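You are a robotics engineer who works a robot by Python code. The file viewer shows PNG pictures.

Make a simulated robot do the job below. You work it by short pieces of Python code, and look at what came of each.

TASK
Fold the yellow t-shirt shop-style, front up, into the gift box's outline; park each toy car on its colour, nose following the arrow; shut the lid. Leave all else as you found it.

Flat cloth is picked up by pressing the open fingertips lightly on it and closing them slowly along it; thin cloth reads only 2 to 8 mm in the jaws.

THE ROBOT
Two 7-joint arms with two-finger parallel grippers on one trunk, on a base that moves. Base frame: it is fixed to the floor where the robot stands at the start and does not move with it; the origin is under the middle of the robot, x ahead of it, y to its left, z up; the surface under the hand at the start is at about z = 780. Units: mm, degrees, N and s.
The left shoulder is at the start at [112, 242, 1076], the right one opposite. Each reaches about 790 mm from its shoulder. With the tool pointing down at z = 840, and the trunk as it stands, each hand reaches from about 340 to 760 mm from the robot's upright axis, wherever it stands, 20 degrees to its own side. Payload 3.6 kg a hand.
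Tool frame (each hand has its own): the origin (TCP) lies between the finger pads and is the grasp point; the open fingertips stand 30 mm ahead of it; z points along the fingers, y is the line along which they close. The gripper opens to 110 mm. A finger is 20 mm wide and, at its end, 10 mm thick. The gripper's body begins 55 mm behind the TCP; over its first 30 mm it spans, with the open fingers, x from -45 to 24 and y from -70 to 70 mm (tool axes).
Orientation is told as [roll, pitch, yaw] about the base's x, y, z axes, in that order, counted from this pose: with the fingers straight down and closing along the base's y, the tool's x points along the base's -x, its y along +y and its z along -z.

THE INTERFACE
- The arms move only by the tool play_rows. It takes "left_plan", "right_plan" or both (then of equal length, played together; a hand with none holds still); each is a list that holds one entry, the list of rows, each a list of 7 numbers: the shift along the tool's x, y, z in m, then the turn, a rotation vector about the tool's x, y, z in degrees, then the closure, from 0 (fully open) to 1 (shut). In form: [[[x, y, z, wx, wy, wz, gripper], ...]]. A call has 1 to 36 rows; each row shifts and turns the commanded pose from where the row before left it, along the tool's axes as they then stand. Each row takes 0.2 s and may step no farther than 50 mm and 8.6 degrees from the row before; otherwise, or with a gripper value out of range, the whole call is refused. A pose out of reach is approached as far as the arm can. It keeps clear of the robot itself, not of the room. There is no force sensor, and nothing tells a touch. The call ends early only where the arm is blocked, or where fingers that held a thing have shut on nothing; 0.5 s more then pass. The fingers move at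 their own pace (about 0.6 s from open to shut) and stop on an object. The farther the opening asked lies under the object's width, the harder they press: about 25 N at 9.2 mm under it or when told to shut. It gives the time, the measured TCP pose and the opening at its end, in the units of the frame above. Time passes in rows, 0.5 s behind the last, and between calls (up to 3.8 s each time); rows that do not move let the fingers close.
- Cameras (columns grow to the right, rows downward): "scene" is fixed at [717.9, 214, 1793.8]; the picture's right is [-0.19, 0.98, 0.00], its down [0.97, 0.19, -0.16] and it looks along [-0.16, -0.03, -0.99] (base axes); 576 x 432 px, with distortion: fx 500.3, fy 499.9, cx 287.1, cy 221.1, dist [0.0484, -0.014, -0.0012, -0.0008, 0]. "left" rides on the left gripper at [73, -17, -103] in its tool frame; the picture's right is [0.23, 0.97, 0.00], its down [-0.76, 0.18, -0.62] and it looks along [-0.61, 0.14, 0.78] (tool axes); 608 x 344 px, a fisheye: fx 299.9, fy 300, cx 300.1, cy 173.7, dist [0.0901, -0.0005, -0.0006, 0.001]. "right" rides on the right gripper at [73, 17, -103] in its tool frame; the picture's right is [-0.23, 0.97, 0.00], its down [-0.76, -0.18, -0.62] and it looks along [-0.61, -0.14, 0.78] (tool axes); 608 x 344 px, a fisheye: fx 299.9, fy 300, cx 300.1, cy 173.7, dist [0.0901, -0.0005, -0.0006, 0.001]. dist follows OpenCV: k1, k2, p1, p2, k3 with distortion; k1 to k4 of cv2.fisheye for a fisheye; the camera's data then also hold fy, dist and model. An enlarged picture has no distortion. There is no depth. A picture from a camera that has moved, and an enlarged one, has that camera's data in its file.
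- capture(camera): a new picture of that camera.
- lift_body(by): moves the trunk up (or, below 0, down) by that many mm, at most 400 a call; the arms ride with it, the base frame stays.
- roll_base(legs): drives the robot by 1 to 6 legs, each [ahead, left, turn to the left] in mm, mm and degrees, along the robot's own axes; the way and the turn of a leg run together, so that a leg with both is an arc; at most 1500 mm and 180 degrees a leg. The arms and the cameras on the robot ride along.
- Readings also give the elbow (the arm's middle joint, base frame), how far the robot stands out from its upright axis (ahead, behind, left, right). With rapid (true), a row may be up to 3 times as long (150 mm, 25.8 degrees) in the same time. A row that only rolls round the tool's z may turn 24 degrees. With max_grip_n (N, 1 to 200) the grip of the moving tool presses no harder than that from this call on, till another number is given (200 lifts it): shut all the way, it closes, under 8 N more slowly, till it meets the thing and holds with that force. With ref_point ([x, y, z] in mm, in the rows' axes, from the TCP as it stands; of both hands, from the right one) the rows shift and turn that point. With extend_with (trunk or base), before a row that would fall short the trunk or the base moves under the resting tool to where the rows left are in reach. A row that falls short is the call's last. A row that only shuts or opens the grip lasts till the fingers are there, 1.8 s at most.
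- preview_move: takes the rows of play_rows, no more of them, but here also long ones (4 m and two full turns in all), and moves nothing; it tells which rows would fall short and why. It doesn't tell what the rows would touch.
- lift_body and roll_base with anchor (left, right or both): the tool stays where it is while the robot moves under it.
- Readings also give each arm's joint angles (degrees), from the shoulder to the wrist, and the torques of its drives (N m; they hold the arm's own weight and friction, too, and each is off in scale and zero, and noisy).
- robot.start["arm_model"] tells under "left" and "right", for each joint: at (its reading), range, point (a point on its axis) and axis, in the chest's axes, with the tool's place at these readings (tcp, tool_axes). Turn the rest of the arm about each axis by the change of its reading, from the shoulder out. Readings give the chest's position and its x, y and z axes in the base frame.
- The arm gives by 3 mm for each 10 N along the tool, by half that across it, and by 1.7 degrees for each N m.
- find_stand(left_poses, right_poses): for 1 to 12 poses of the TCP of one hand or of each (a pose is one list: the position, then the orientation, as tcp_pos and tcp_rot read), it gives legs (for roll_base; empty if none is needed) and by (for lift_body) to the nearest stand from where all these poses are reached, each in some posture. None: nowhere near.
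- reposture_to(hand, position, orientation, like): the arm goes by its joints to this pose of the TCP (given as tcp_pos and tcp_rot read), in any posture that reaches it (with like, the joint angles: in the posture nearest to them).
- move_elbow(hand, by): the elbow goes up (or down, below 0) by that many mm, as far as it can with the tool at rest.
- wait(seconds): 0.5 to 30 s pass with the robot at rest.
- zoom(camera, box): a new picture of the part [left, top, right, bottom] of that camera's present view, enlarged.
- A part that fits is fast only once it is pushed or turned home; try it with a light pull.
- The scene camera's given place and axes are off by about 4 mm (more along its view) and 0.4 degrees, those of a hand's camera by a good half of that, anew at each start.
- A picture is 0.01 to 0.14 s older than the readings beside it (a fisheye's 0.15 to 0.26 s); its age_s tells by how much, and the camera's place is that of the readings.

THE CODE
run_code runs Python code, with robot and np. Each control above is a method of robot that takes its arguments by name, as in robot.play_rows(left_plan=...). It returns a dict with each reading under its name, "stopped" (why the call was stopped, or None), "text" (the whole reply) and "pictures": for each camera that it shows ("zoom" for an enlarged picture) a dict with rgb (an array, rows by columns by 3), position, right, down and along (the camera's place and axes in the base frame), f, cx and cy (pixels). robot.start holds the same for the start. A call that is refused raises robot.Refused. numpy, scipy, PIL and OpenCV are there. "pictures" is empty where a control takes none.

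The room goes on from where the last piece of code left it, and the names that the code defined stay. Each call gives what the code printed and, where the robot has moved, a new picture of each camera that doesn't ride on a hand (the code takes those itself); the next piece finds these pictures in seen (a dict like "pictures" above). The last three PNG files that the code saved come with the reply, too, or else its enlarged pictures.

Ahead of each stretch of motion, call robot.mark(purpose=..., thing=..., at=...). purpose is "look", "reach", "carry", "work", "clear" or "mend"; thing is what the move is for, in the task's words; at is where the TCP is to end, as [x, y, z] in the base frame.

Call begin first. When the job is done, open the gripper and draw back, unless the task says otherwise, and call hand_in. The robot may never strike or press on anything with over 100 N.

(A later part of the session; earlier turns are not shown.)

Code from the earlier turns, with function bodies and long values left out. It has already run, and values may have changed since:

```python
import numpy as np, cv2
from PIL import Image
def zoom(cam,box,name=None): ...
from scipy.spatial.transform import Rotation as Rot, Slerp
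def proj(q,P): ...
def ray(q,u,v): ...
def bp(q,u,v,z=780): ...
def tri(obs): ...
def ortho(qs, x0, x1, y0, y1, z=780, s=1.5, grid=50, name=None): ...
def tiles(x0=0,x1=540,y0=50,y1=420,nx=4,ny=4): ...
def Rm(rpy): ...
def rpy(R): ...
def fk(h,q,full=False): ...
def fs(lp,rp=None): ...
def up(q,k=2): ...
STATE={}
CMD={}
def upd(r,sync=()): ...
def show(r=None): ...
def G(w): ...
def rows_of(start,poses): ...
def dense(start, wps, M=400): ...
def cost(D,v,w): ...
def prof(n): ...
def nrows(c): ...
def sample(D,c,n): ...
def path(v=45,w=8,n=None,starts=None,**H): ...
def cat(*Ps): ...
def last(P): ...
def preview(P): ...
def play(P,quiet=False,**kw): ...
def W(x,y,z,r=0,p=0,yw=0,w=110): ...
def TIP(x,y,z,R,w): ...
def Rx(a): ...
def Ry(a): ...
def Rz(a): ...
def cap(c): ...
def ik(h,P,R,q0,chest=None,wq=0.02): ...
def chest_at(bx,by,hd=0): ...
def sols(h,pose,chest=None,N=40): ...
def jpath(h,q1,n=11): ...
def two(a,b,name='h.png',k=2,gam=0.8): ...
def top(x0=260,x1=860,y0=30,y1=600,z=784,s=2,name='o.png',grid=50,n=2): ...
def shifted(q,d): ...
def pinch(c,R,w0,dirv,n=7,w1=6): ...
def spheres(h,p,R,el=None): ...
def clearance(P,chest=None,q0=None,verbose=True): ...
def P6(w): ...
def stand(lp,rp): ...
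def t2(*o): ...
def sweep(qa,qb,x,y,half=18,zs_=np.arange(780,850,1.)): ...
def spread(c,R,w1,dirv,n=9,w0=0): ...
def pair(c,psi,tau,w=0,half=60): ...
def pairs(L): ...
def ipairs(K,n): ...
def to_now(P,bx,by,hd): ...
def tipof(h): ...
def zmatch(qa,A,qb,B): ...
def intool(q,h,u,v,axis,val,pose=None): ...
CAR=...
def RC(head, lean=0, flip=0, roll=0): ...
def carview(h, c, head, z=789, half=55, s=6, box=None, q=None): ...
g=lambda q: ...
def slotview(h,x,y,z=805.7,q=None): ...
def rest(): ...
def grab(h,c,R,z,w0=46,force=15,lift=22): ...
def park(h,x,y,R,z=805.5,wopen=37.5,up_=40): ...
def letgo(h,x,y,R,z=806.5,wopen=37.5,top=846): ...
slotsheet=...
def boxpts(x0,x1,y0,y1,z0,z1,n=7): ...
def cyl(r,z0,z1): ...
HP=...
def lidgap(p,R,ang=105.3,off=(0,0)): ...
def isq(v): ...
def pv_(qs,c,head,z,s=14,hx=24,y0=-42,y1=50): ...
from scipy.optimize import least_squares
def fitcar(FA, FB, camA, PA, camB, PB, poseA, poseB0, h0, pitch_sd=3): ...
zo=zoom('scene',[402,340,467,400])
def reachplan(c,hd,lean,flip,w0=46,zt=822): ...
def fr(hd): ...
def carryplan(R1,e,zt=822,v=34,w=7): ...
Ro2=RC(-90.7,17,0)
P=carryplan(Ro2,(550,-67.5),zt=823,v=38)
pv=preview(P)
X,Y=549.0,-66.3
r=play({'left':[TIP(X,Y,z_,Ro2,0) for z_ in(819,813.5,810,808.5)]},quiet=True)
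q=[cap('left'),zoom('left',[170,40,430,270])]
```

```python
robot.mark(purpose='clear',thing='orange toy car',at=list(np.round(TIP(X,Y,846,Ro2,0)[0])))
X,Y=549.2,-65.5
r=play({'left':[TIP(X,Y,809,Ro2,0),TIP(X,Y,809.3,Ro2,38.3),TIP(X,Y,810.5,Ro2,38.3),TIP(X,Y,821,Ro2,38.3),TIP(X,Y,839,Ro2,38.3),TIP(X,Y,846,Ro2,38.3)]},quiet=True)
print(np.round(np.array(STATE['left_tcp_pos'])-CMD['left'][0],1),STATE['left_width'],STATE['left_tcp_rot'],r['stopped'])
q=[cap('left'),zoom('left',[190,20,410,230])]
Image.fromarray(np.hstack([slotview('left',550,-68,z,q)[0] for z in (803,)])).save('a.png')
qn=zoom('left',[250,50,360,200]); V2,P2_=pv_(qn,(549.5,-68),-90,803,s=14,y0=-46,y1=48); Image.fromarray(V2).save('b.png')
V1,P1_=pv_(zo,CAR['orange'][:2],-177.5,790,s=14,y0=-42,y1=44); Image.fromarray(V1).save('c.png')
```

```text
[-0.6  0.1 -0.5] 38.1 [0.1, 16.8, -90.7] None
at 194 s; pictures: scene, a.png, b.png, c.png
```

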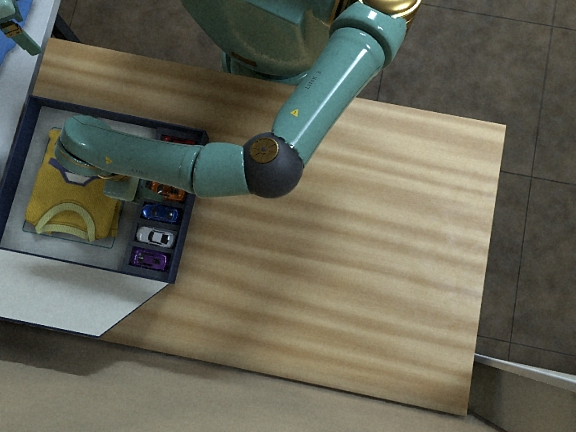

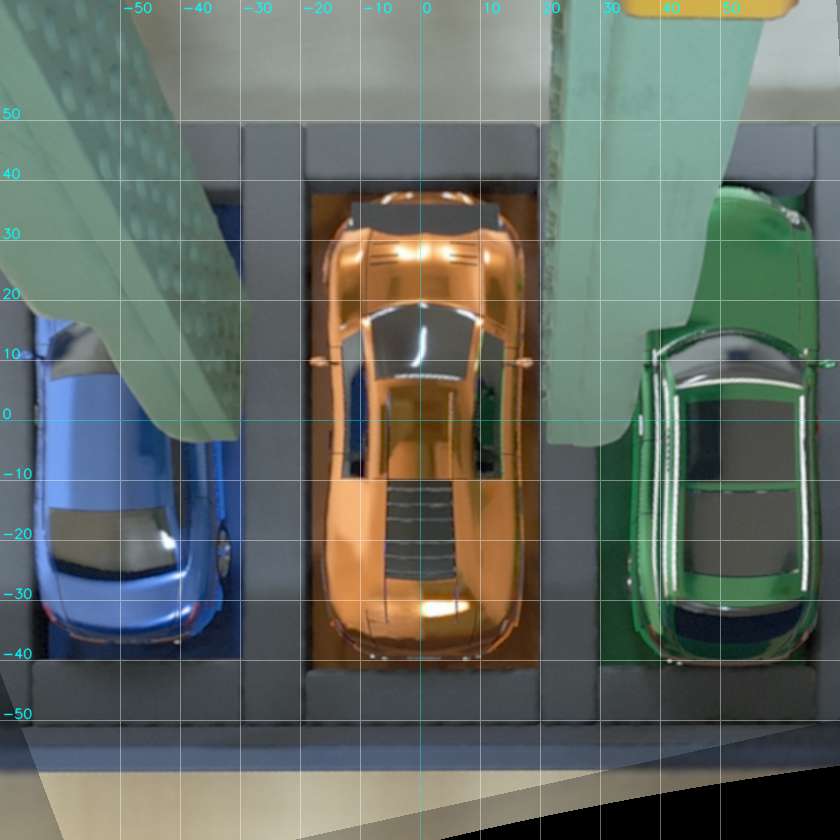

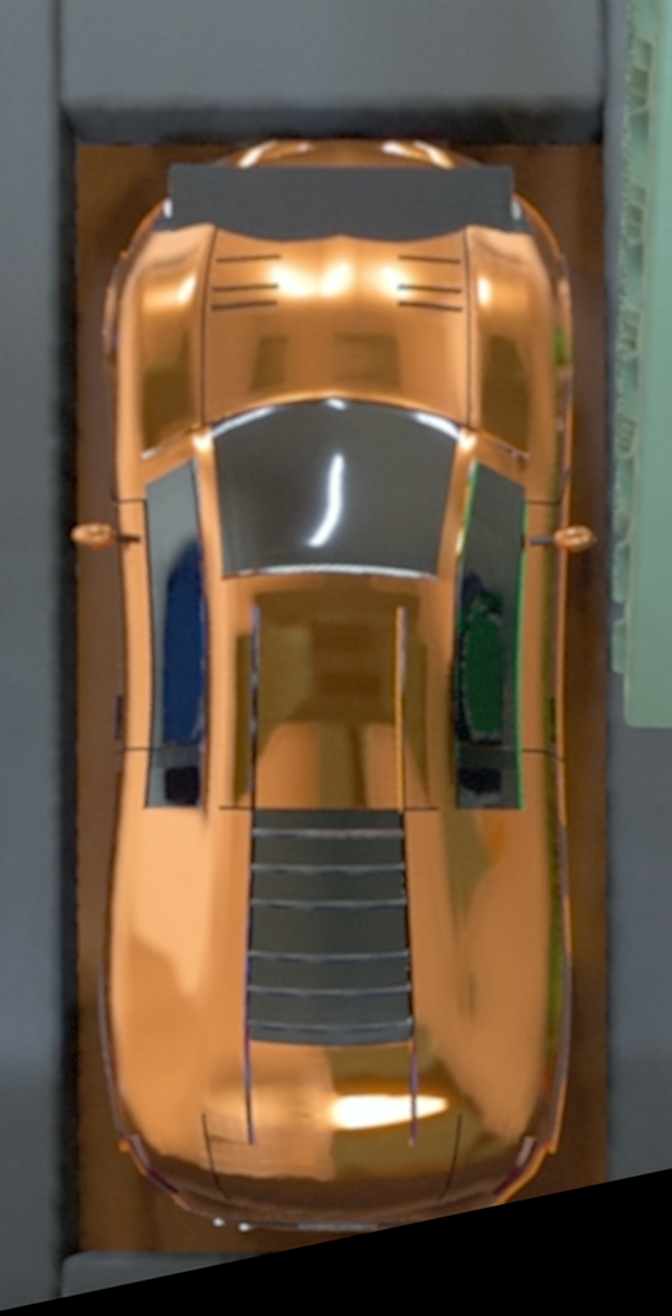

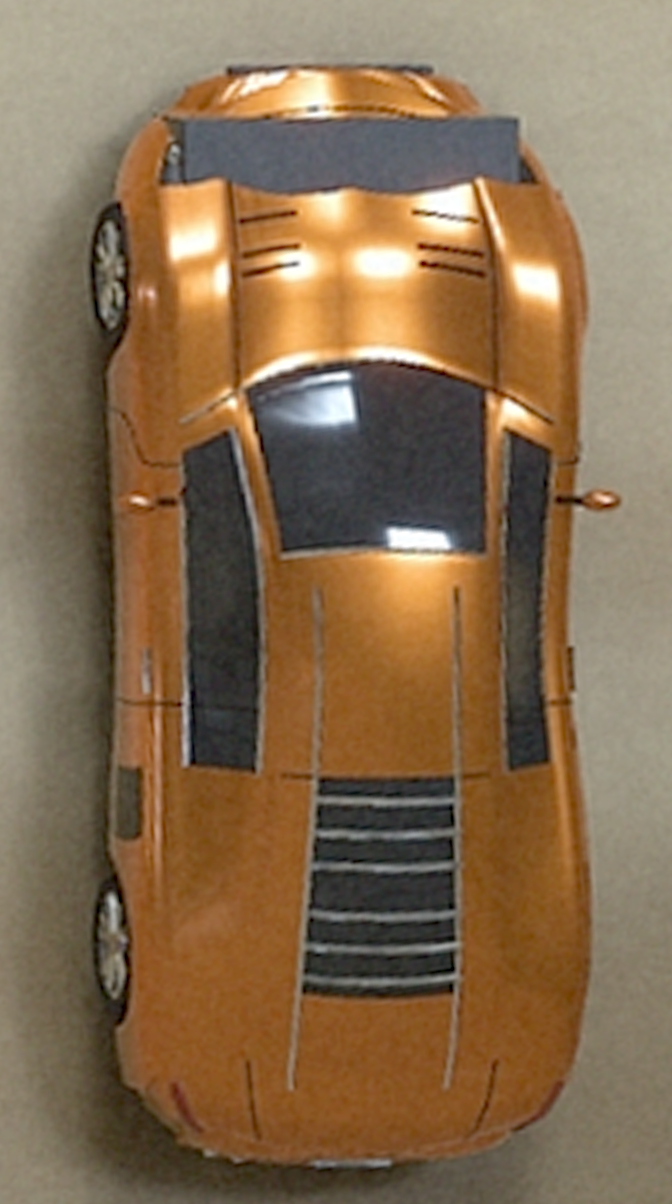

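```python
HX,HZ=727.7,836.6
def LID(th,r,y,w,al=0,be=0,t=1.0,camout=False):
    a=np.radians(th); u=np.array([-np.cos(a),0,np.sin(a)]); n=np.array([np.sin(a),0,np.cos(a)])
    R=np.stack([-u,n,[0,-1,0]],1)
    R=Rot.from_rotvec(n*be,degrees=True).as_matrix()@R@Rx(al)   # al>0: fingers point toward the lid's inner side
    if camout: R=R@Rz(180)
    p=np.array([HX,y,HZ])+r*u+t*n
    return TIP(*p,R,w)
print(np.round(LID(0,280,-30,16,15,0)[1],2), np.round(LID(0,280,-30,16,0,20)[1],2))
def chain(P,q0=None,h='left'):
    qq_=STATE[h+'_joint angles'] if q0 is None else q0; out=[]
    for p_,R_,g_ in P[h]:
        qq_,e_=ik(h,p_,R_,qq_); out.append((qq_,e_))
    return out
for camout in (False,True):
  for be0,be1 in((0,0),(-20,-20),(20,20),(20,-20),(-20,20)):
    pre_=LID(105.3,240,30,50,-8,be0,camout=camout)
    S=Slerp([0,1],Rot.from_matrix(np.array([CMD['left'][1],pre_[1]])))
    wp=[TIP(553,-55,875,S([0.05]).as_matrix()[0],40),TIP(660,40,990,S([0.55]).as_matrix()[0],50),pre_]
    P=path(left=wp)
    ths=np.linspace(105.3,3,14); sw=[LID(t_,240+45*k_,-38+8*k_,16,-8+23*k_,be0+(be1-be0)*k_,camout=camout) for t_,k_ in zip(ths,np.linspace(0,1,14))]
    P2={'left':P['left']+sw}
    c=chain(P2); n1=len(P['left'])
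    print(camout,be0,be1,n1,'maxerr',round(max(e for _,e in c),1),np.round(c[n1][0]),np.round(c[n1+7][0]),np.round(c[-1][0]))
```

```text
[[ 1.    0.    0.  ]
 [ 0.   -0.26 -0.97]
 [ 0.    0.97 -0.26]] [[ 0.94  0.    0.34]
 [ 0.34  0.   -0.94]
 [ 0.    1.    0.  ]]
False 0 0 15 maxerr 0.0 [ 82.  31. -46.  70. 140. -55. -29.] [ 58.  45. -37. 123. 117. -44. -60.] [  27.   47.  -45.  137.   77.  -37. -102.]
False -20 -20 18 maxerr 0.0 [ 67.  24. -32.  74. 145. -44. -47.] [ 46.  27. -23. 109. 142. -65. -82.] [  24.   28.  -26.  123.  117.  -79. -119.]
False 20 20 13 maxerr 25.2 [ 97.  28. -56.  59. 139. -75. -17.] [ 78.  51. -53. 132.  87. -48. -15.] [  86.   47. -121.  144.  -22.  -56.   22.]
False 20 -20 13 maxerr 0.0 [ 97.  28. -56.  59. 139. -75. -17.] [ 57.  44. -36. 122. 120. -44. -63.] [  31.   38.  -37.  123.  118.  -65. -126.]
False -20 20 18 maxerr 16.0 [ 67.  24. -32.  74. 145. -44. -47.] [ 58.  44. -36. 124. 114. -45. -56.] [ 27.  46. -58. 144.  14. -40. -46.]
True 0 0 22 maxerr 0.0 [ 118.   36. -115.   70.   16.   45. -103.] [ 106.   58.  -97.  123.    4.   17. -145.] [  84.   56. -110.  137.  -31.  -13. -172.]
True -20 -20 22 maxerr 0.0 [ 109.   37. -112.   74. -106.  -51.   70.] [ 111.   50. -114.  109. -127.  -53.   18.] [ 100.   49. -121.  123. -160.  -23.  -34.]
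True 20 20 23 maxerr 121.8 [  86.   -9.   25.   62.   90. -134. -172.] [  50.  -22.    7.  132.  121. -164. -172.] [  40.    3.  -47.  144.   94. -164. -172.]
True 20 -20 23 maxerr 164.4 [  86.   -9.   25.   62.   90. -134. -172.] [  50.  -23.   18.  123.  141. -164. -172.] [  42.    5.  -26.  144.  140. -164. -172.]
True -20 20 22 maxerr 16.0 [ 109.   37. -112.   74. -106.  -51.   70.] [ 123.   56. -116.  124. -133.  -19.   14.] [   7.   32.  -36.  144. -164.   47. -105.]
at 194 s; pictures: none, as the robot has not moved
```

```python
be0,be1=15,-12
pre_=LID(105.3,240,22,50,-8,be0)
S=Slerp([0,1],Rot.from_matrix(np.array([CMD['left'][1],pre_[1]])))
wp=[TIP(553,-55,878,S([0.04]).as_matrix()[0],40),TIP(660,35,990,S([0.55]).as_matrix()[0],50),pre_]
Ppre=path(left=wp)
def hpts(p_,R_): return np.vstack([p_+g@R_.T for g in HP.values()])
for p_,R_,g_ in Ppre['left']:
    d=lidgap(p_,R_,off=(6.7,0)); print(np.round(p_+30*R_[:,2]),min(v for k,v in d.items() if k!='wall'),d['wall'],round(hpts(p_,R_)[:,2].min()))
ks=np.linspace(0,1,14); ths=105.3-102.3*ks
sw=[LID(t_,240+45*k_,-38+8*k_,16,-8+23*k_,be0+(be1-be0)*k_) for t_,k_ in zip(ths,ks)]
P2={'left':Ppre['left']+sw}; pv=preview(P2)
C,CA=np.array(STATE['chest position']),np.array(STATE['chest axes']).T
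for (qq_,e_),(p_,R_,g_) in list(zip(chain(P2),P2['left']))[len(Ppre['left']):]:
    J=fk('left',qq_,True)[2]; H_=hpts(p_,R_)
    print(np.round(qq_),'el',np.round(C+CA@J[3]),'j5',np.round(C+CA@J[5]),'zmin',round(H_[:,2].min()),'xmax',round(H_[:,0].max()))
print({k:(g.min(0).round(),g.max(0).round()) for k,g in HP.items()})
```

```text
[551. -60. 866.] 139 258 863
[558. -46. 894.] 139 249 892
[570. -28. 914.] 133 235 914
[587.  -8. 933.] 122 217 931
[606.  11. 950.] 110 197 946
[627.  27. 966.] 99 176 960
[648.  35. 981.] 88 154 973
[669.  34. 996.] 74 134 986
[ 690.   31. 1012.] 60 114 1000
[ 713.   28. 1027.] 48 92 1013
[ 737.   26. 1041.] 40 69 1023
[ 763.   24. 1054.] 37 46 1017
[ 783.   23. 1064.] 34 27 1012
[ 792.   22. 1068.] 33 19 1009
28 rows: every row is in reach
[ 93.  29. -53.  62. 138. -70. -19.] el [ 549.  325. 1038.] j5 [ 777.  172. 1130.] zmin 1009 xmax 846
[ 89.  34. -51.  76. 134. -63. -22.] el [ 540.  352. 1021.] j5 [ 743.  176. 1129.] zmin 1010 xmax 812
[ 84.  38. -49.  87. 130. -57. -26.] el [ 530.  372. 1006.] j5 [ 709.  179. 1125.] zmin 1008 xmax 776
[ 80.  40. -46.  96. 126. -52. -30.] el [519. 388. 991.] j5 [ 677.  181. 1116.] zmin 999 xmax 745
[ 75.  42. -44. 105. 123. -48. -36.] el [508. 401. 975.] j5 [ 647.  183. 1104.] zmin 988 xmax 714
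[ 70.  44. -41. 112. 120. -45. -43.] el [495. 411. 959.] j5 [ 620.  184. 1089.] zmin 975 xmax 684
[ 64.  45. -39. 118. 118. -44. -50.] el [482. 418. 942.] j5 [ 594.  185. 1072.] zmin 961 xmax 655
[ 58.  45. -37. 123. 116. -43. -59.] el [468. 424. 925.] j5 [ 571.  186. 1052.] zmin 946 xmax 634
[ 52.  45. -36. 127. 115. -44. -69.] el [452. 428. 908.] j5 [ 551.  186. 1031.] zmin 930 xmax 621
[ 47.  45. -36. 130. 114. -45. -79.] el [435. 431. 892.] j5 [ 534.  185. 1008.] zmin 913 xmax 610
[ 41.  44. -36. 131. 113. -47. -90.] el [418. 434. 878.] j5 [519. 184. 984.] zmin 895 xmax 599
[  37.   44.  -37.  131.  111.  -49. -101.] el [401. 435. 866.] j5 [507. 182. 959.] zmin 877 xmax 590
[  32.   43.  -38.  131.  109.  -51. -111.] el [386. 436. 856.] j5 [497. 180. 933.] zmin 849 xmax 583
[  29.   42.  -39.  129.  106.  -52. -122.] el [373. 436. 847.] j5 [490. 178. 907.] zmin 813 xmax 576
{'rail': (array([-22., -56., -76.]), array([ 22.,  56., -55.])), 'housing': (array([ -28.,  -56., -112.]), array([ 28.,  56., -76.])), 'bulge': (array([ -50.,  -20., -112.]), array([-20.,  20., -57.])), 'flange': (array([ -42.,  -42., -150.]), array([  42.,   42., -112.])), 'wrist': (array([ -52.,  -52., -235.]), array([  52.,   52., -150.])), 'cam': (array([  64.,  -38., -134.]), array([100.,   2., -94.])), 'fing': (array([-10., -40., -55.]), array([10., 40., 30.]))}
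at 194 s; pictures: scene
```

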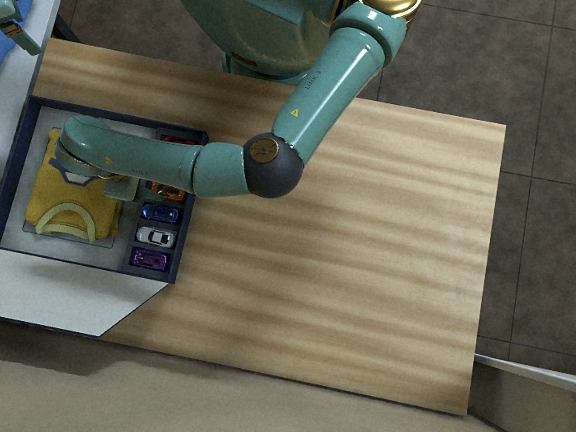

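```python
qg=zoom('left',[175,30,295,200]); V2,P2_=pv_(qg,(500,-68),-90,803,s=14,y0=-50,y1=48); Image.fromarray(V2).save('a.png'); Image.fromarray((255*(qg['rgb']/255.)**0.6).astype(np.uint8)).save('b.png')
```

```text
at 194 s; pictures: a.png, b.png
```

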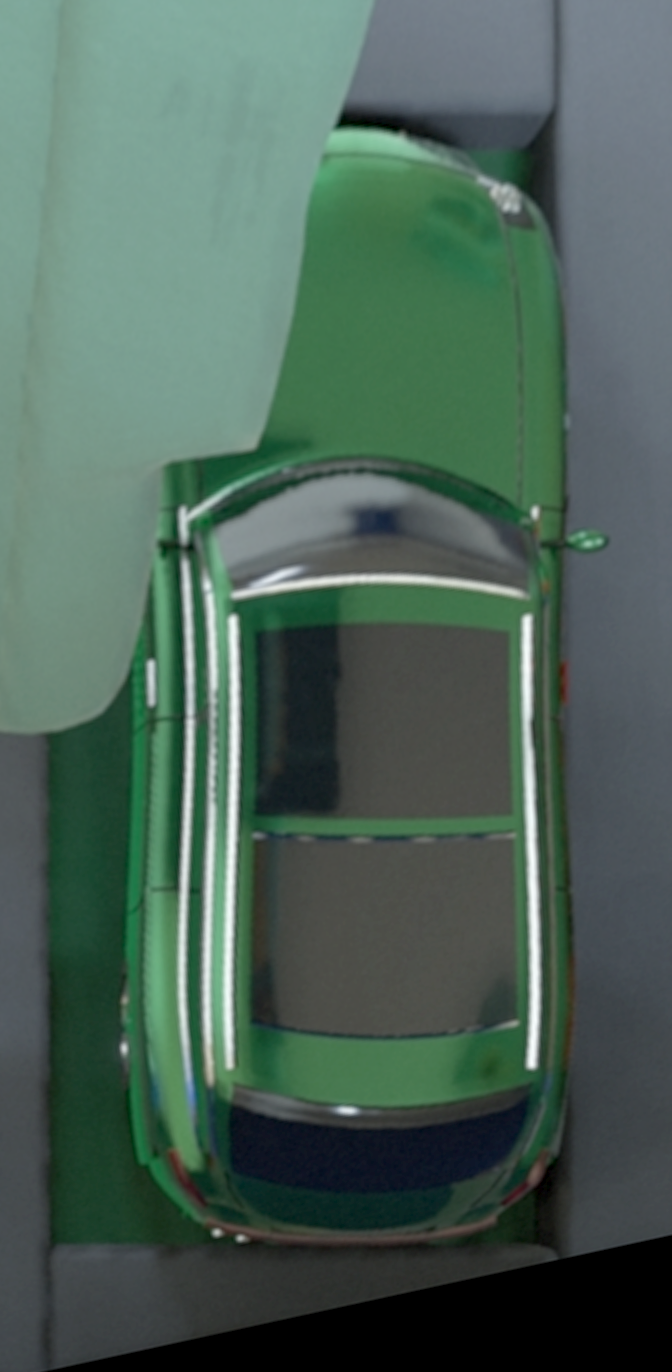

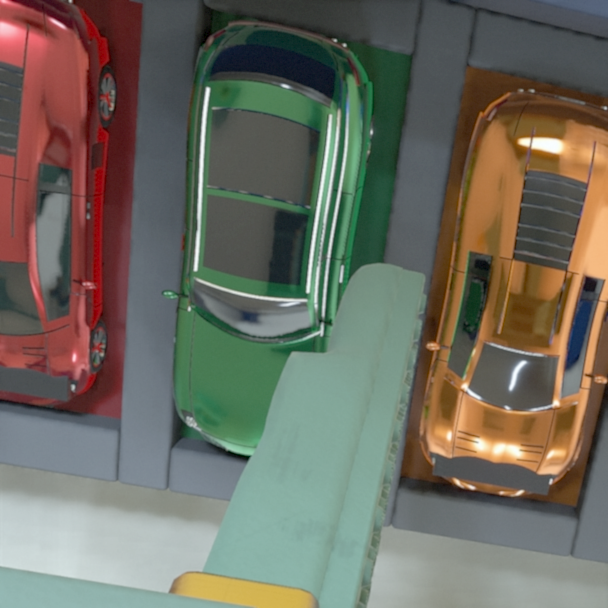

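```python
print(STATE['trunk travel left (down, up)'],np.round(CA,2),STATE['left_elbow'])
for al1,be1_ in((15,-12),(25,-12),(25,-30),(20,-30)):
    sw=[LID(t_,240+45*k_,-38+8*k_,16,-8+(al1+8)*k_,be0+(be1_-be0)*k_) for t_,k_ in zip(ths,ks)]
    P2={'left':Ppre['left']+sw}; c=chain(P2); qq_=c[-1][0]; J=fk('left',qq_,True)[2]
    print(al1,be1_,np.round(qq_),'el',np.round(C+CA@J[3]))
# how high can the elbow be at the last pose
p_,R_,g_=LID(3,285,-30,16,15,-12)
for q1 in (30,45,60,75,90,105):
    q0=[q1,50,-40-(q1-30)*1.0,129,106-(q1-30)*1.5,-52,-122]
    qq_,e_=ik('left',p_,R_,q0); J=fk('left',qq_,True)[2]; print(q1,np.round(qq_),round(e_,1),np.round(C+CA@J[3]))
```

```text
[-196.0, 567.0] [[ 0.94  0.25  0.25]
 [-0.24  0.97 -0.06]
 [-0.26  0.    0.97]] [534.0, 154.9, 1112.0]
15 -12 [  29.   42.  -39.  129.  106.  -52. -122.] el [373. 436. 847.]
25 -12 [  38.   43.  -44.  132.   98.  -59. -104.] el [405. 431. 865.]
25 -30 [  40.   33.  -38.  119.  123.  -85. -115.] el [417. 382. 844.]
20 -30 [  37.   32.  -35.  117.  126.  -84. -121.] el [403. 382. 834.]
30 [  31.   43.  -41.  129.  106.  -50. -122.] 0.0 [378. 439. 854.]
45 [  37.   48.  -49.  129.  107.  -42. -125.] 0.0 [397. 450. 875.]
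60 [  43.   51.  -57.  129.  109.  -36. -128.] 0.0 [414. 457. 896.]
75 [  49.   53.  -64.  129.  111.  -31. -131.] 0.0 [426. 460. 912.]
90 [  98.   51. -121.  129.   41.   13.  -73.] 0.0 [ 506.  435. 1040.]
105 [  97.   52. -120.  129.   37.   12.  -69.] 0.0 [ 504.  437. 1036.]
at 194 s; pictures: none, as the robot has not moved
```

```python
pv=preview(Ppre)
if 'every row' in pv['text']:
    robot.mark(purpose='reach',thing='gift box lid',at=list(np.round(Ppre['left'][-1][0])))
    r=play(Ppre)
```

```text
14 rows: every row is in reach
left [788.8, 50.4, 1077.1] [-38.5, -68.8, -45.4] w 50.2 err [-1.2 -0.3  0.8] 
   q [90.6, 36.7, -50.1, 66.0, 142.6, -74.6, -18.9] tq [23.9, 2.1, 4.12, 3.23, 0.7, 0.81, 0.13] el [538.1, 365.2, 1031.9]
right [327.3, -342.6, 979.3] [0.1, 0.1, -55.1] w 98.8 err [-0.6 -0.7  0.3] 
   q [143.7, 83.2, -108.5, 138.9, -114.9, 123.9, -126.2] tq [6.25, -5.59, 4.8, -1.63, 0.07, 0.03, -0.02] el [97.9, -510.0, 1111.7]
base [74.9, 61.0, -14.6] chest [164.7, 38.7, 1083.2] t 197.6
at 198 s; pictures: scene
```

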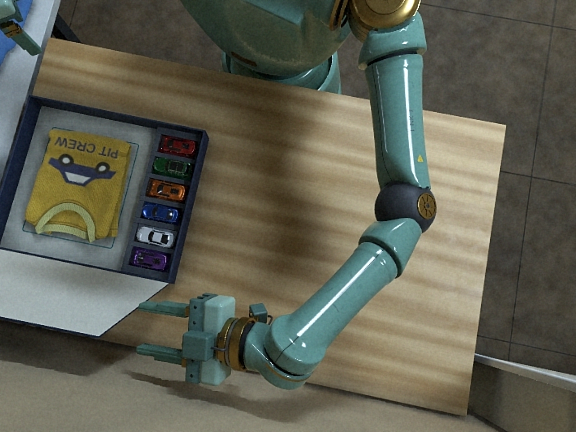

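```python
z1=zoom('scene',[125,120,225,195]); z2=zoom('scene',[115,175,215,250]); z3=zoom('scene',[110,215,210,290])
slotsheet([('red',z1),('green',z1),('orange',z2)],'a.png')
zall=zoom('scene',[0,85,250,290]); ortho(zall,400,730,-390,0,812,2.6,50,'b.png')
ql=cap('left'); im=cv2.resize(ql['rgb'],None,fx=2,fy=2,interpolation=cv2.INTER_CUBIC).copy()
a=np.radians(105.3); u=np.array([-np.cos(a),0,np.sin(a)])
for r_ in range(0,311,10):
    uv=proj(ql,np.array([HX,-15,HZ])+r_*u)*2+0.5; cv2.circle(im,(int(uv[0]),int(uv[1])),2,(255,0,0),-1)
Image.fromarray(im).save('c.png'); print(ql['position'])
```

```text
[ 746.6  163.4 1043.3]
at 198 s; pictures: a.png, b.png, c.png
```

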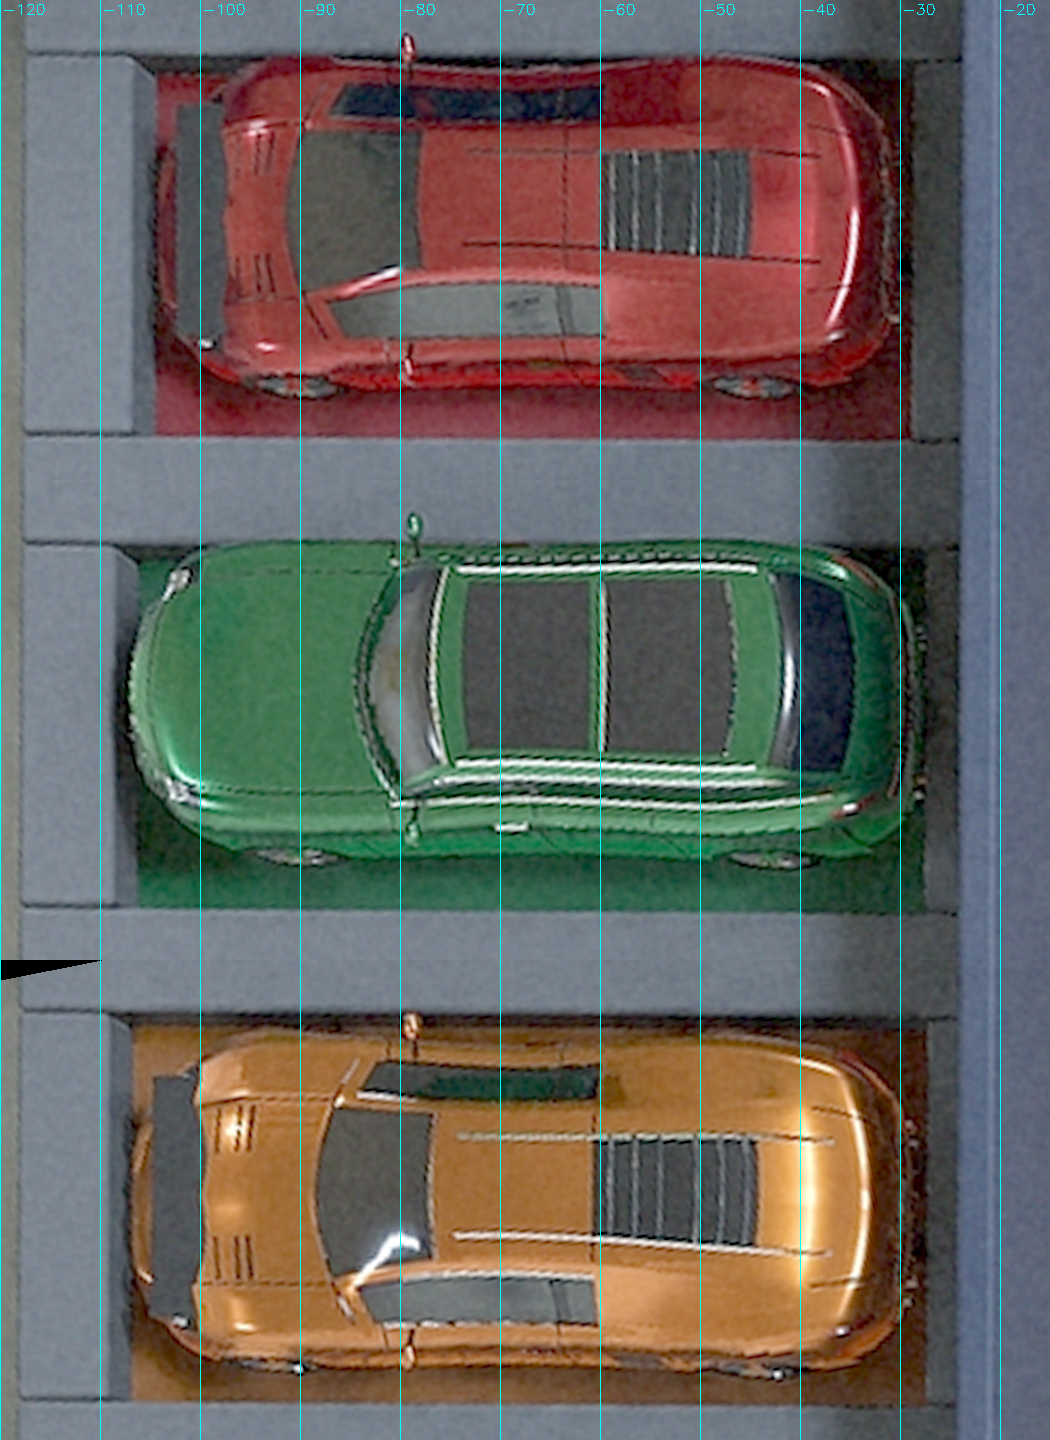

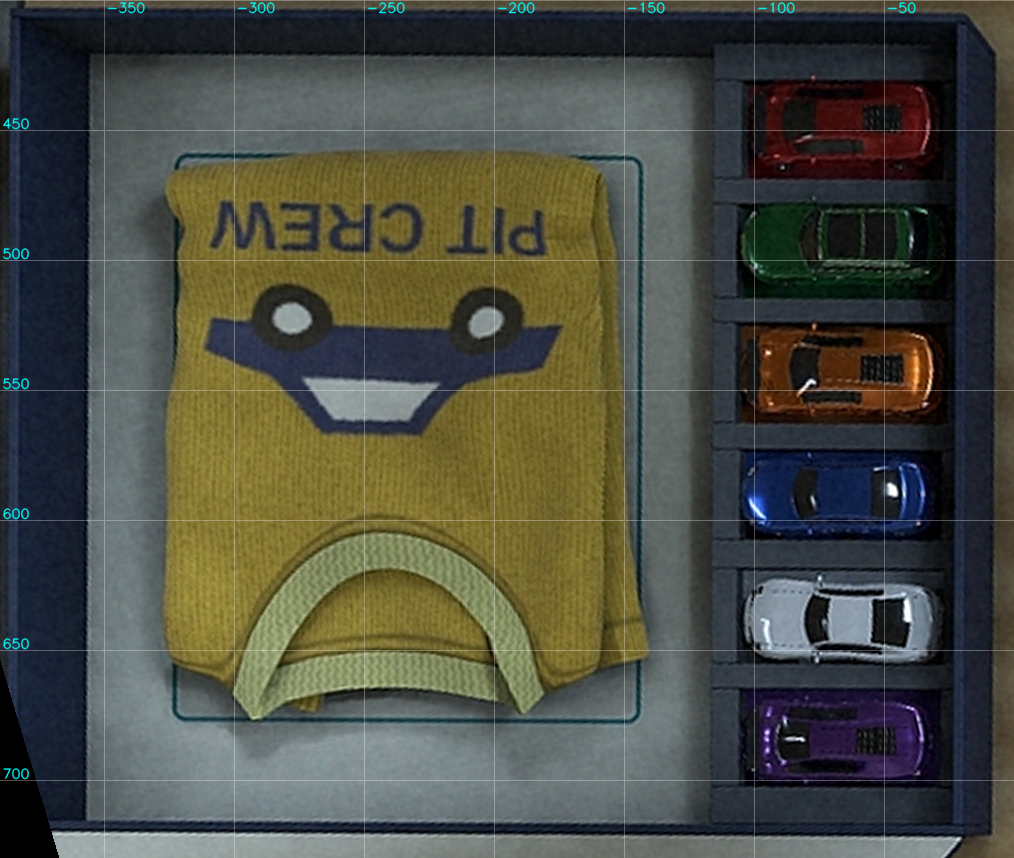

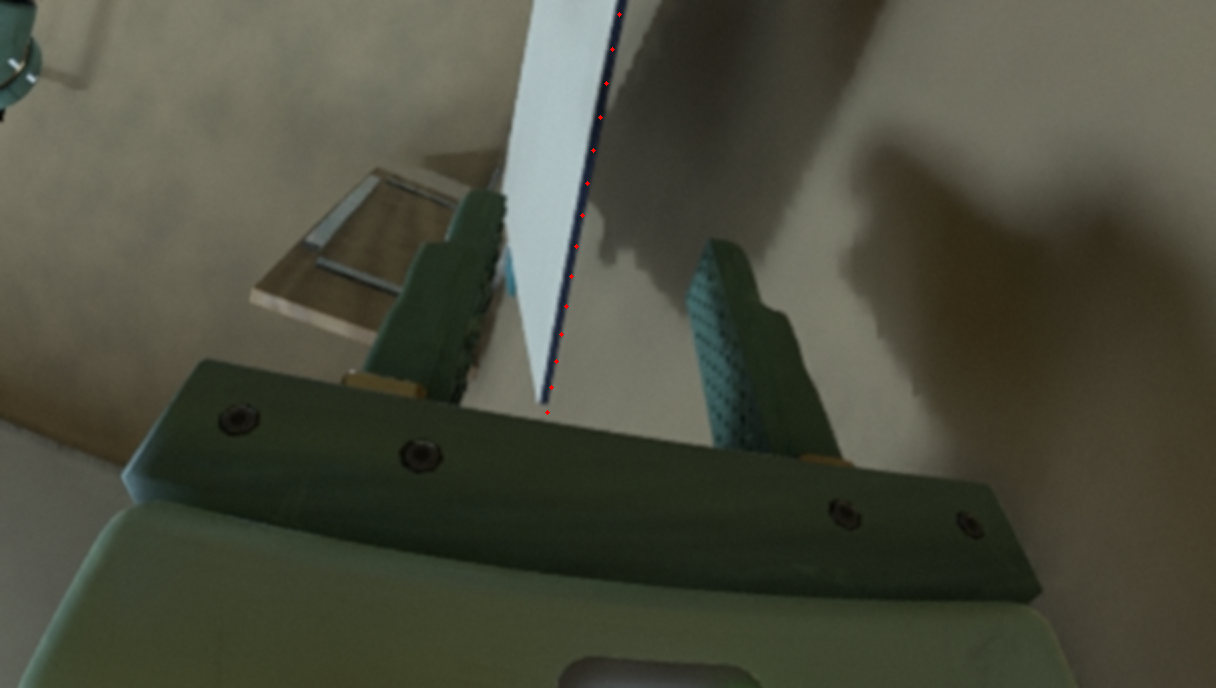

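```python
def SW(th,w=16):
    k=(105.3-th)/102.3
    return LID(th,240+45*k,-38+8*k,w,-8+26*k,be0+(be1-be0)*k,t=0)
Pin={'left':[LID(105.3,240,4,44,-8,be0,t=0.5),LID(105.3,240,-22,34,-8,be0,t=0),LID(105.3,240,-36,22,-8,be0,t=0),LID(105.3,240,-38,16,-8,be0,t=0)]}
Ps={'left':[SW(t_) for t_ in (103.5,100,95,89,82.5,76,71,68.5)]}
pv=preview(cat(Pin,Ps))
if 'every row' in pv['text']:
    robot.mark(purpose='reach',thing='gift box lid',at=list(np.round(Pin['left'][-1][0])))
    r=play(Pin,quiet=True,max_grip_n=10); print(STATE['left_width'],np.round(np.array(STATE['left_tcp_pos'])-CMD['left'][0],1),r['stopped'])
    if not r['stopped']:
        robot.mark(purpose='work',thing='gift box lid',at=list(np.round(Ps['left'][-1][0])))
        r=play(Ps)
        Image.fromarray(cap('left')['rgb']).resize((1216,688)).save('a.png')
```

```text
12 rows: every row is in reach
26.0 [-1.   0.2  0.2] None
left [631.4, -5.7, 1078.1] [75.6, -67.7, -165.6] w 15.1 err [-2.1 -0.4  0.3] 
   q [71.4, 43.1, -41.5, 109.9, 120.9, -47.5, -39.7] tq [19.1, 3.64, 4.6, 2.25, 0.4, 0.91, 0.07] el [501.1, 407.0, 963.0]
right [327.2, -342.5, 979.4] [0.1, 0.1, -55.1] w 98.8 err [-0.7 -0.6  0.4] 
   q [143.9, 83.2, -108.4, 138.9, -114.9, 124.1, -126.3] tq [6.2, -6.12, 4.88, -1.58, 0.08, 0.03, -0.01] el [98.2, -511.0, 1111.0]
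base [74.9, 61.0, -14.6] chest [165.0, 38.7, 1082.3] t 201.0
at 201 s; pictures: scene, a.png
```

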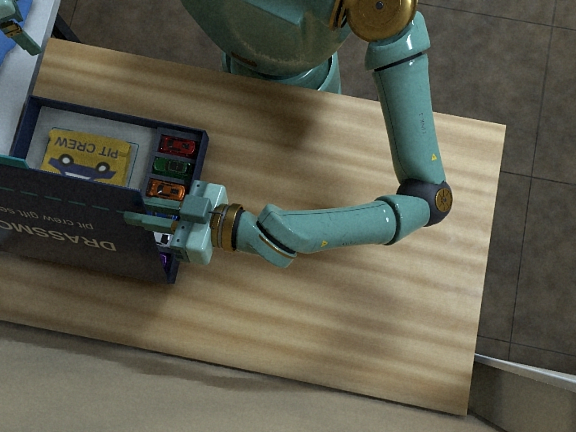

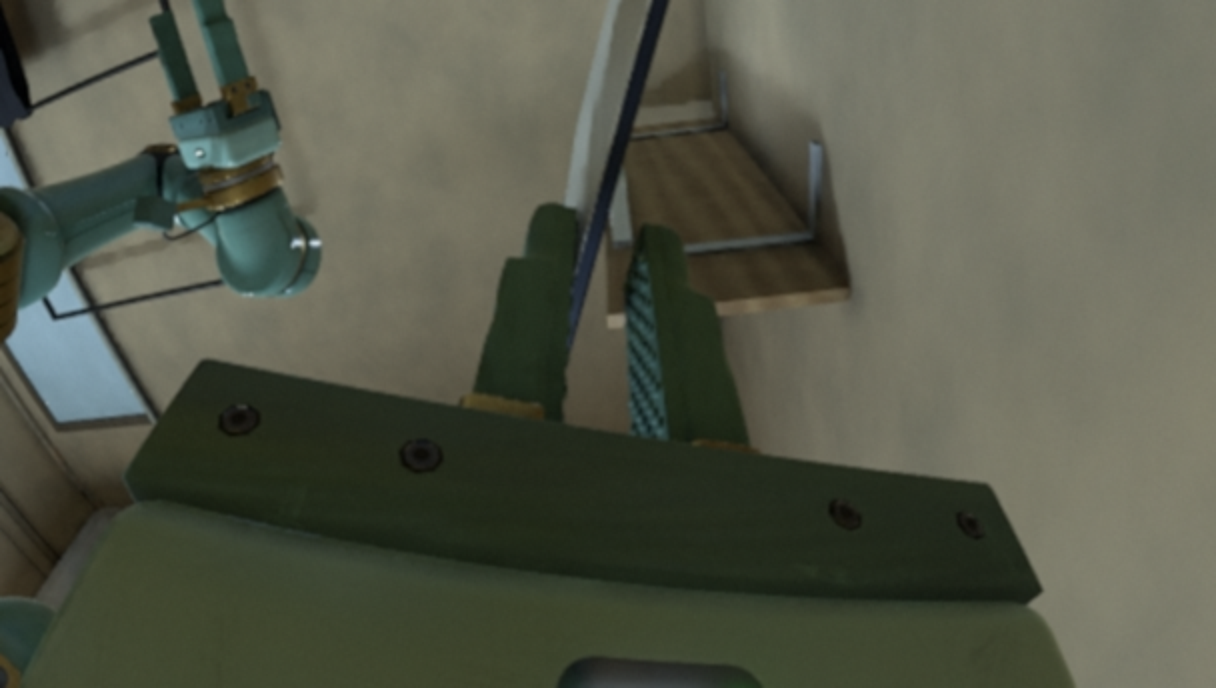

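```python
C,CA=np.array(STATE['chest position']),np.array(STATE['chest axes']).T
def with_elbow(dz):
    q0=np.array(STATE['left_joint angles']); p_,R_,_=CMD['left']; Pc=CA.T@(p_-C); Rc=CA.T@R_
    z0=(C+CA@fk('left',q0,True)[2][3])[2]; qq_=q0
    for d in np.linspace(0,dz,8):
        def f_(x):
            p,r,J=fk('left',x,True); return np.r_[p-Pc,3*Rot.from_matrix(r@Rc.T).as_rotvec(degrees=True),(C+CA@J[3])[2]-z0-d]
        qq_=least_squares(f_,qq_).x
    return qq_
Pr={'left':[SW(t_) for t_ in np.linspace(68.5,3,14)]}
for dz in (0,40,60,80,110):
    q0=with_elbow(dz); c=chain(Pr,q0)
    print(dz,np.round(q0),'->',np.round(c[-1][0]),np.round(C+CA@fk('left',c[-1][0],True)[2][3]),'j6',[int(x[0][5]) for x in c][::2])
Image.fromarray(zoom('scene',[0,120,230,300])['rgb']).save('a.png')
```

```text
0 [ 71.  43. -41. 109. 122. -48. -41.] -> [  32.   42.  -41.  130.  103.  -54. -116.] [382. 435. 851.] j6 [-48, -46, -45, -46, -48, -51, -53]
40 [ 81.  49. -56. 109. 131. -38. -51.] -> [  43.   50.  -55.  130.  104.  -40. -120.] [415. 453. 892.] j6 [-37, -35, -34, -34, -36, -37, -39]
60 [ 87.  51. -63. 109. 137. -34. -57.] -> [  50.   52.  -63.  130.  105.  -34. -123.] [430. 458. 912.] j6 [-33, -30, -29, -29, -30, -32, -33]
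80 [ 93.  53. -71. 109. 145. -30. -64.] -> [  58.   54.  -72.  130.  106.  -28. -126.] [445. 460. 933.] j6 [-29, -26, -25, -25, -25, -26, -27]
110 [103.  54. -84. 109. 160. -25. -79.] -> [  72.   56.  -88.  130.  113.  -18. -134.] [468. 459. 969.] j6 [-25, -22, -20, -20, -19, -19, -18]
at 201 s; pictures: a.png
```

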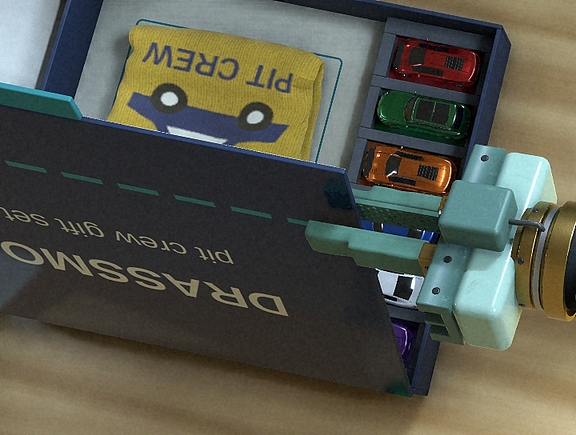

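```python
Ps={'left':[SW(t_) for t_ in (66,61,54.5,47.5,40.5,33.5,26.5,20,14.5,10,6.8,4.8,4.0)]}
robot.mark(purpose='work',thing='gift box lid',at=list(np.round(Ps['left'][-1][0])))
r=robot.move_elbow(hand='left',by=65); upd(r); print(STATE['left_elbow'],STATE['left_joint angles'],STATE['left_tcp_pos'],CMD['left'][0].round(1),r['stopped'])
pv=preview(Ps)
if 'every row' in pv['text'] and STATE['left_elbow'][2]>1005:
    r=play(Ps)
    Image.fromarray(cap('left')['rgb']).resize((1216,688)).save('a.png')
```

```text
[503.0, 435.0, 1027.1] [87.4, 51.4, -64.4, 109.6, 137.1, -32.2, -57.1] [631.7, -5.6, 1078.3] [ 633.5   -5.3 1077.8] None
13 rows: every row is in reach
left [448.8, -2.6, 864.2] [73.3, -4.0, 168.3] w 15.3 err [-1.5 -0.5 -1. ] 
   q [51.0, 52.7, -64.3, 130.1, 105.3, -32.7, -122.4] tq [12.13, 4.39, 3.75, 4.81, 0.25, 1.02, 0.1] el [432.1, 458.9, 917.0]
right [327.3, -342.5, 979.4] [0.1, 0.0, -55.1] w 98.8 err [-0.6 -0.6  0.4] 
   q [143.7, 83.2, -108.6, 138.9, -114.9, 123.9, -126.2] tq [6.17, -5.58, 4.88, -1.67, 0.1, 0.04, -0.01] el [97.9, -510.1, 1112.0]
base [74.9, 61.0, -14.6] chest [164.4, 38.9, 1083.4] t 205.3
at 205 s; pictures: scene, a.png
```

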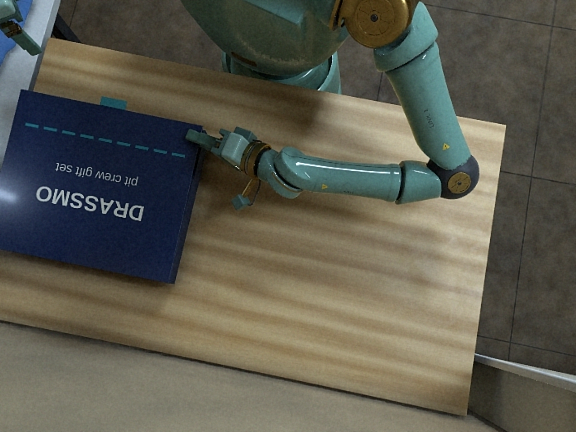

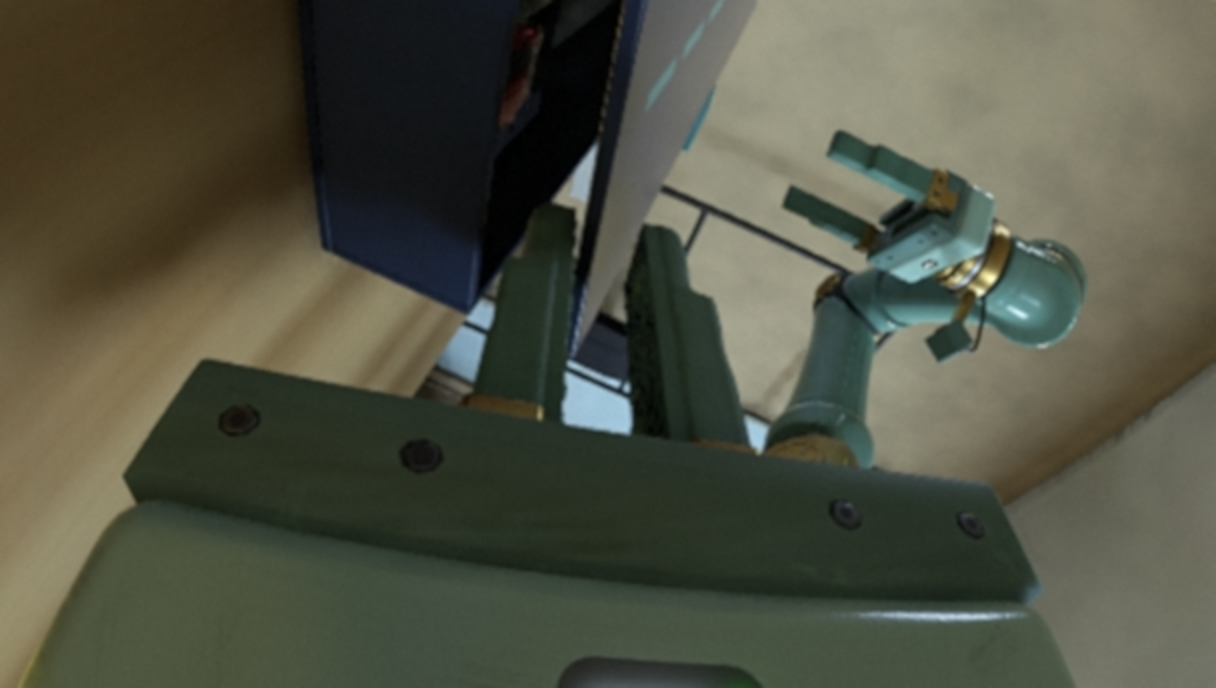

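```python
def side(qs,y,x0=400,x1=540,z0=775,z1=885,s=8,name='a.png'):
    Xg,Zg=np.meshgrid(x0+np.arange((x1-x0)*s)/s,z1-np.arange((z1-z0)*s)/s); Pw=np.stack([Xg,y+0*Xg,Zg],-1); out=np.zeros(Xg.shape+(3,),np.uint8)
    for k in qs:
        uv=proj(k,Pw).astype(np.float32); H,Wd=k['rgb'].shape[:2]
        im=cv2.remap(np.ascontiguousarray(k['rgb']),uv[...,0],uv[...,1],cv2.INTER_CUBIC); ok=(uv[...,0]>1)&(uv[...,0]<Wd-2)&(uv[...,1]>1)&(uv[...,1]<H-2); out[ok]=im[ok]
    out=(255*(out/255.)**0.5).astype(np.uint8); ov=out.copy()
    for z in range(z0+5,z1,10): cv2.line(ov,(0,(z1-z)*s),(out.shape[1],(z1-z)*s),(255,255,255),1)
    for x in range(x0,x1,20): cv2.line(ov,((x-x0)*s,0),((x-x0)*s,out.shape[0]),(255,255,255),1)
    out=cv2.addWeighted(ov,0.3,out,0.7,0)
    for z in range(z0+5,z1,10): cv2.putText(out,str(z),(2,(z1-z)*s-2),0,0.5,(0,255,255),1,cv2.LINE_AA)
    for x in range(x0,x1,20): cv2.putText(out,str(x),((x-x0)*s+2,14),0,0.5,(0,255,255),1,cv2.LINE_AA)
    Image.fromarray(out).save(name)
qs=[cap('left'),zoom('left',[200,40,360,200])]; side(qs,-15); print(qs[0]['position'],tipof('left'))
Image.fromarray((255*(qs[1]['rgb']/255.)**0.55).astype(np.uint8)).save('b.png')
Image.fromarray(zoom('scene',[160,100,250,170])['rgb']).save('c.png')
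```

```text
[542.2  81.8 873.8] [443.83305684 -30.07820137 856.44991035]
at 205 s; pictures: a.png, b.png, c.png
```

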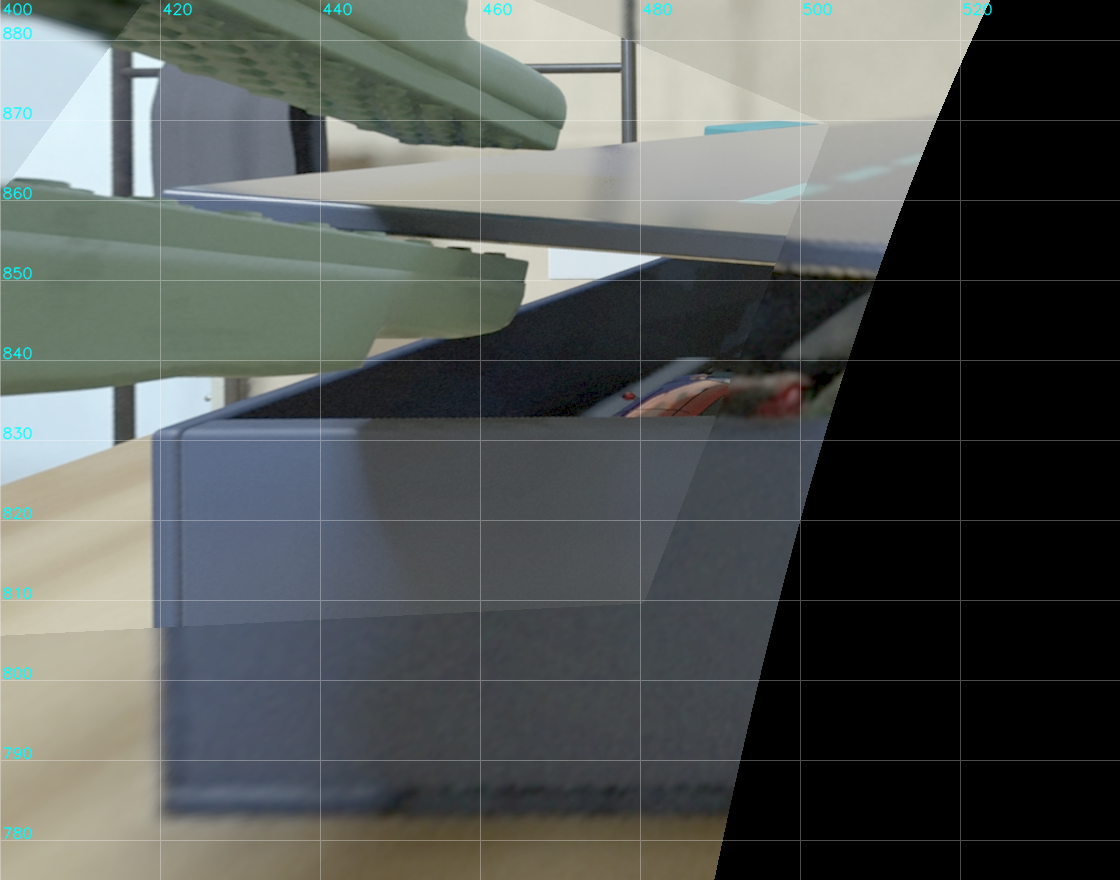

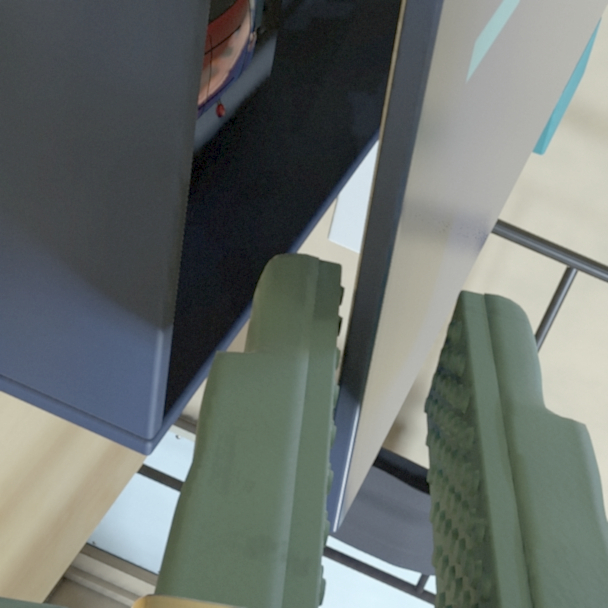

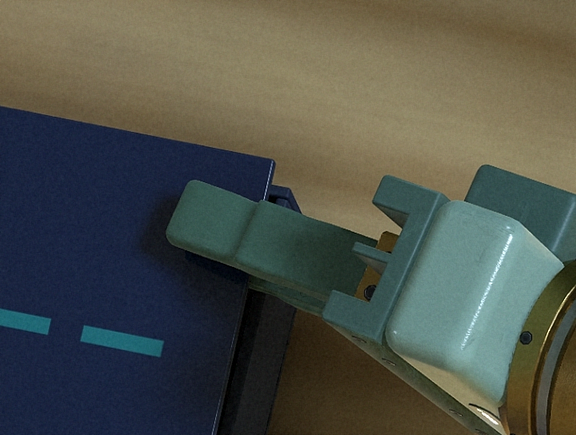

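```python
Rl=CMD['left'][1]; t0=tipof('left'); d=-Rl[:,2].copy(); d[2]=0; d/=np.linalg.norm(d)
rows=[TIP(*(t0+d*a_+[0,0,z_]),Rl,16) for a_,z_ in((2,-4),(6,-6),(12,-6.3),(18,-6.3),(26,-5),(32,-3))]
robot.mark(purpose='work',thing='gift box lid',at=list(np.round(rows[-1][0])))
r=play({'left':rows})
```

```text
left [455.8, 28.0, 862.3] [73.3, -4.1, 168.3] w 15.1 err [-1.6 -1.1  0.1] 
   q [46.7, 58.0, -59.6, 130.3, 116.6, -34.8, -132.8] tq [10.67, 6.58, 3.93, 4.15, 0.45, 0.59, 0.03] el [415.1, 483.0, 928.0]
right [327.2, -342.6, 979.3] [0.1, 0.1, -55.1] w 98.8 err [-0.7 -0.7  0.3] 
   q [143.7, 83.2, -108.6, 138.9, -114.9, 123.9, -126.2] tq [6.27, -5.83, 4.84, -1.61, 0.09, 0.07, -0.01] el [97.9, -510.1, 1112.0]
base [74.9, 61.0, -14.6] chest [164.3, 38.8, 1083.4] t 207.0
at 207 s; pictures: scene
```

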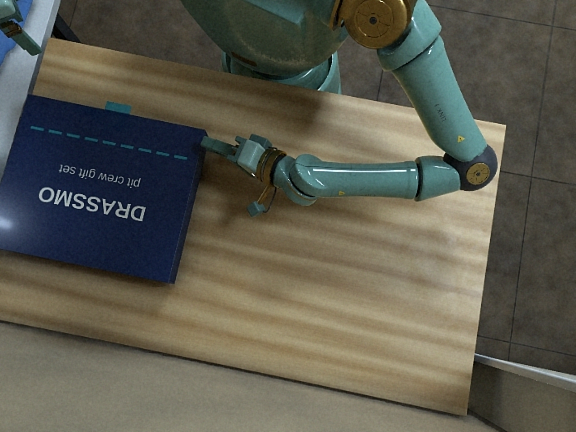

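```python
qs=[cap('left'),zoom('left',[180,20,380,220])]; side(qs,-15); print(qs[0]['position'],tipof('left'))
Image.fromarray((255*(qs[1]['rgb']/255.)**0.55).astype(np.uint8)).save('b.png')
Image.fromarray(cap('right')['rgb']).resize((1216,688)).save('c.png')
```

```text
[549.1 112.3 871.7] [451.00699453   1.10728593 853.44991035]
at 207 s; pictures: a.png, b.png, c.png
```

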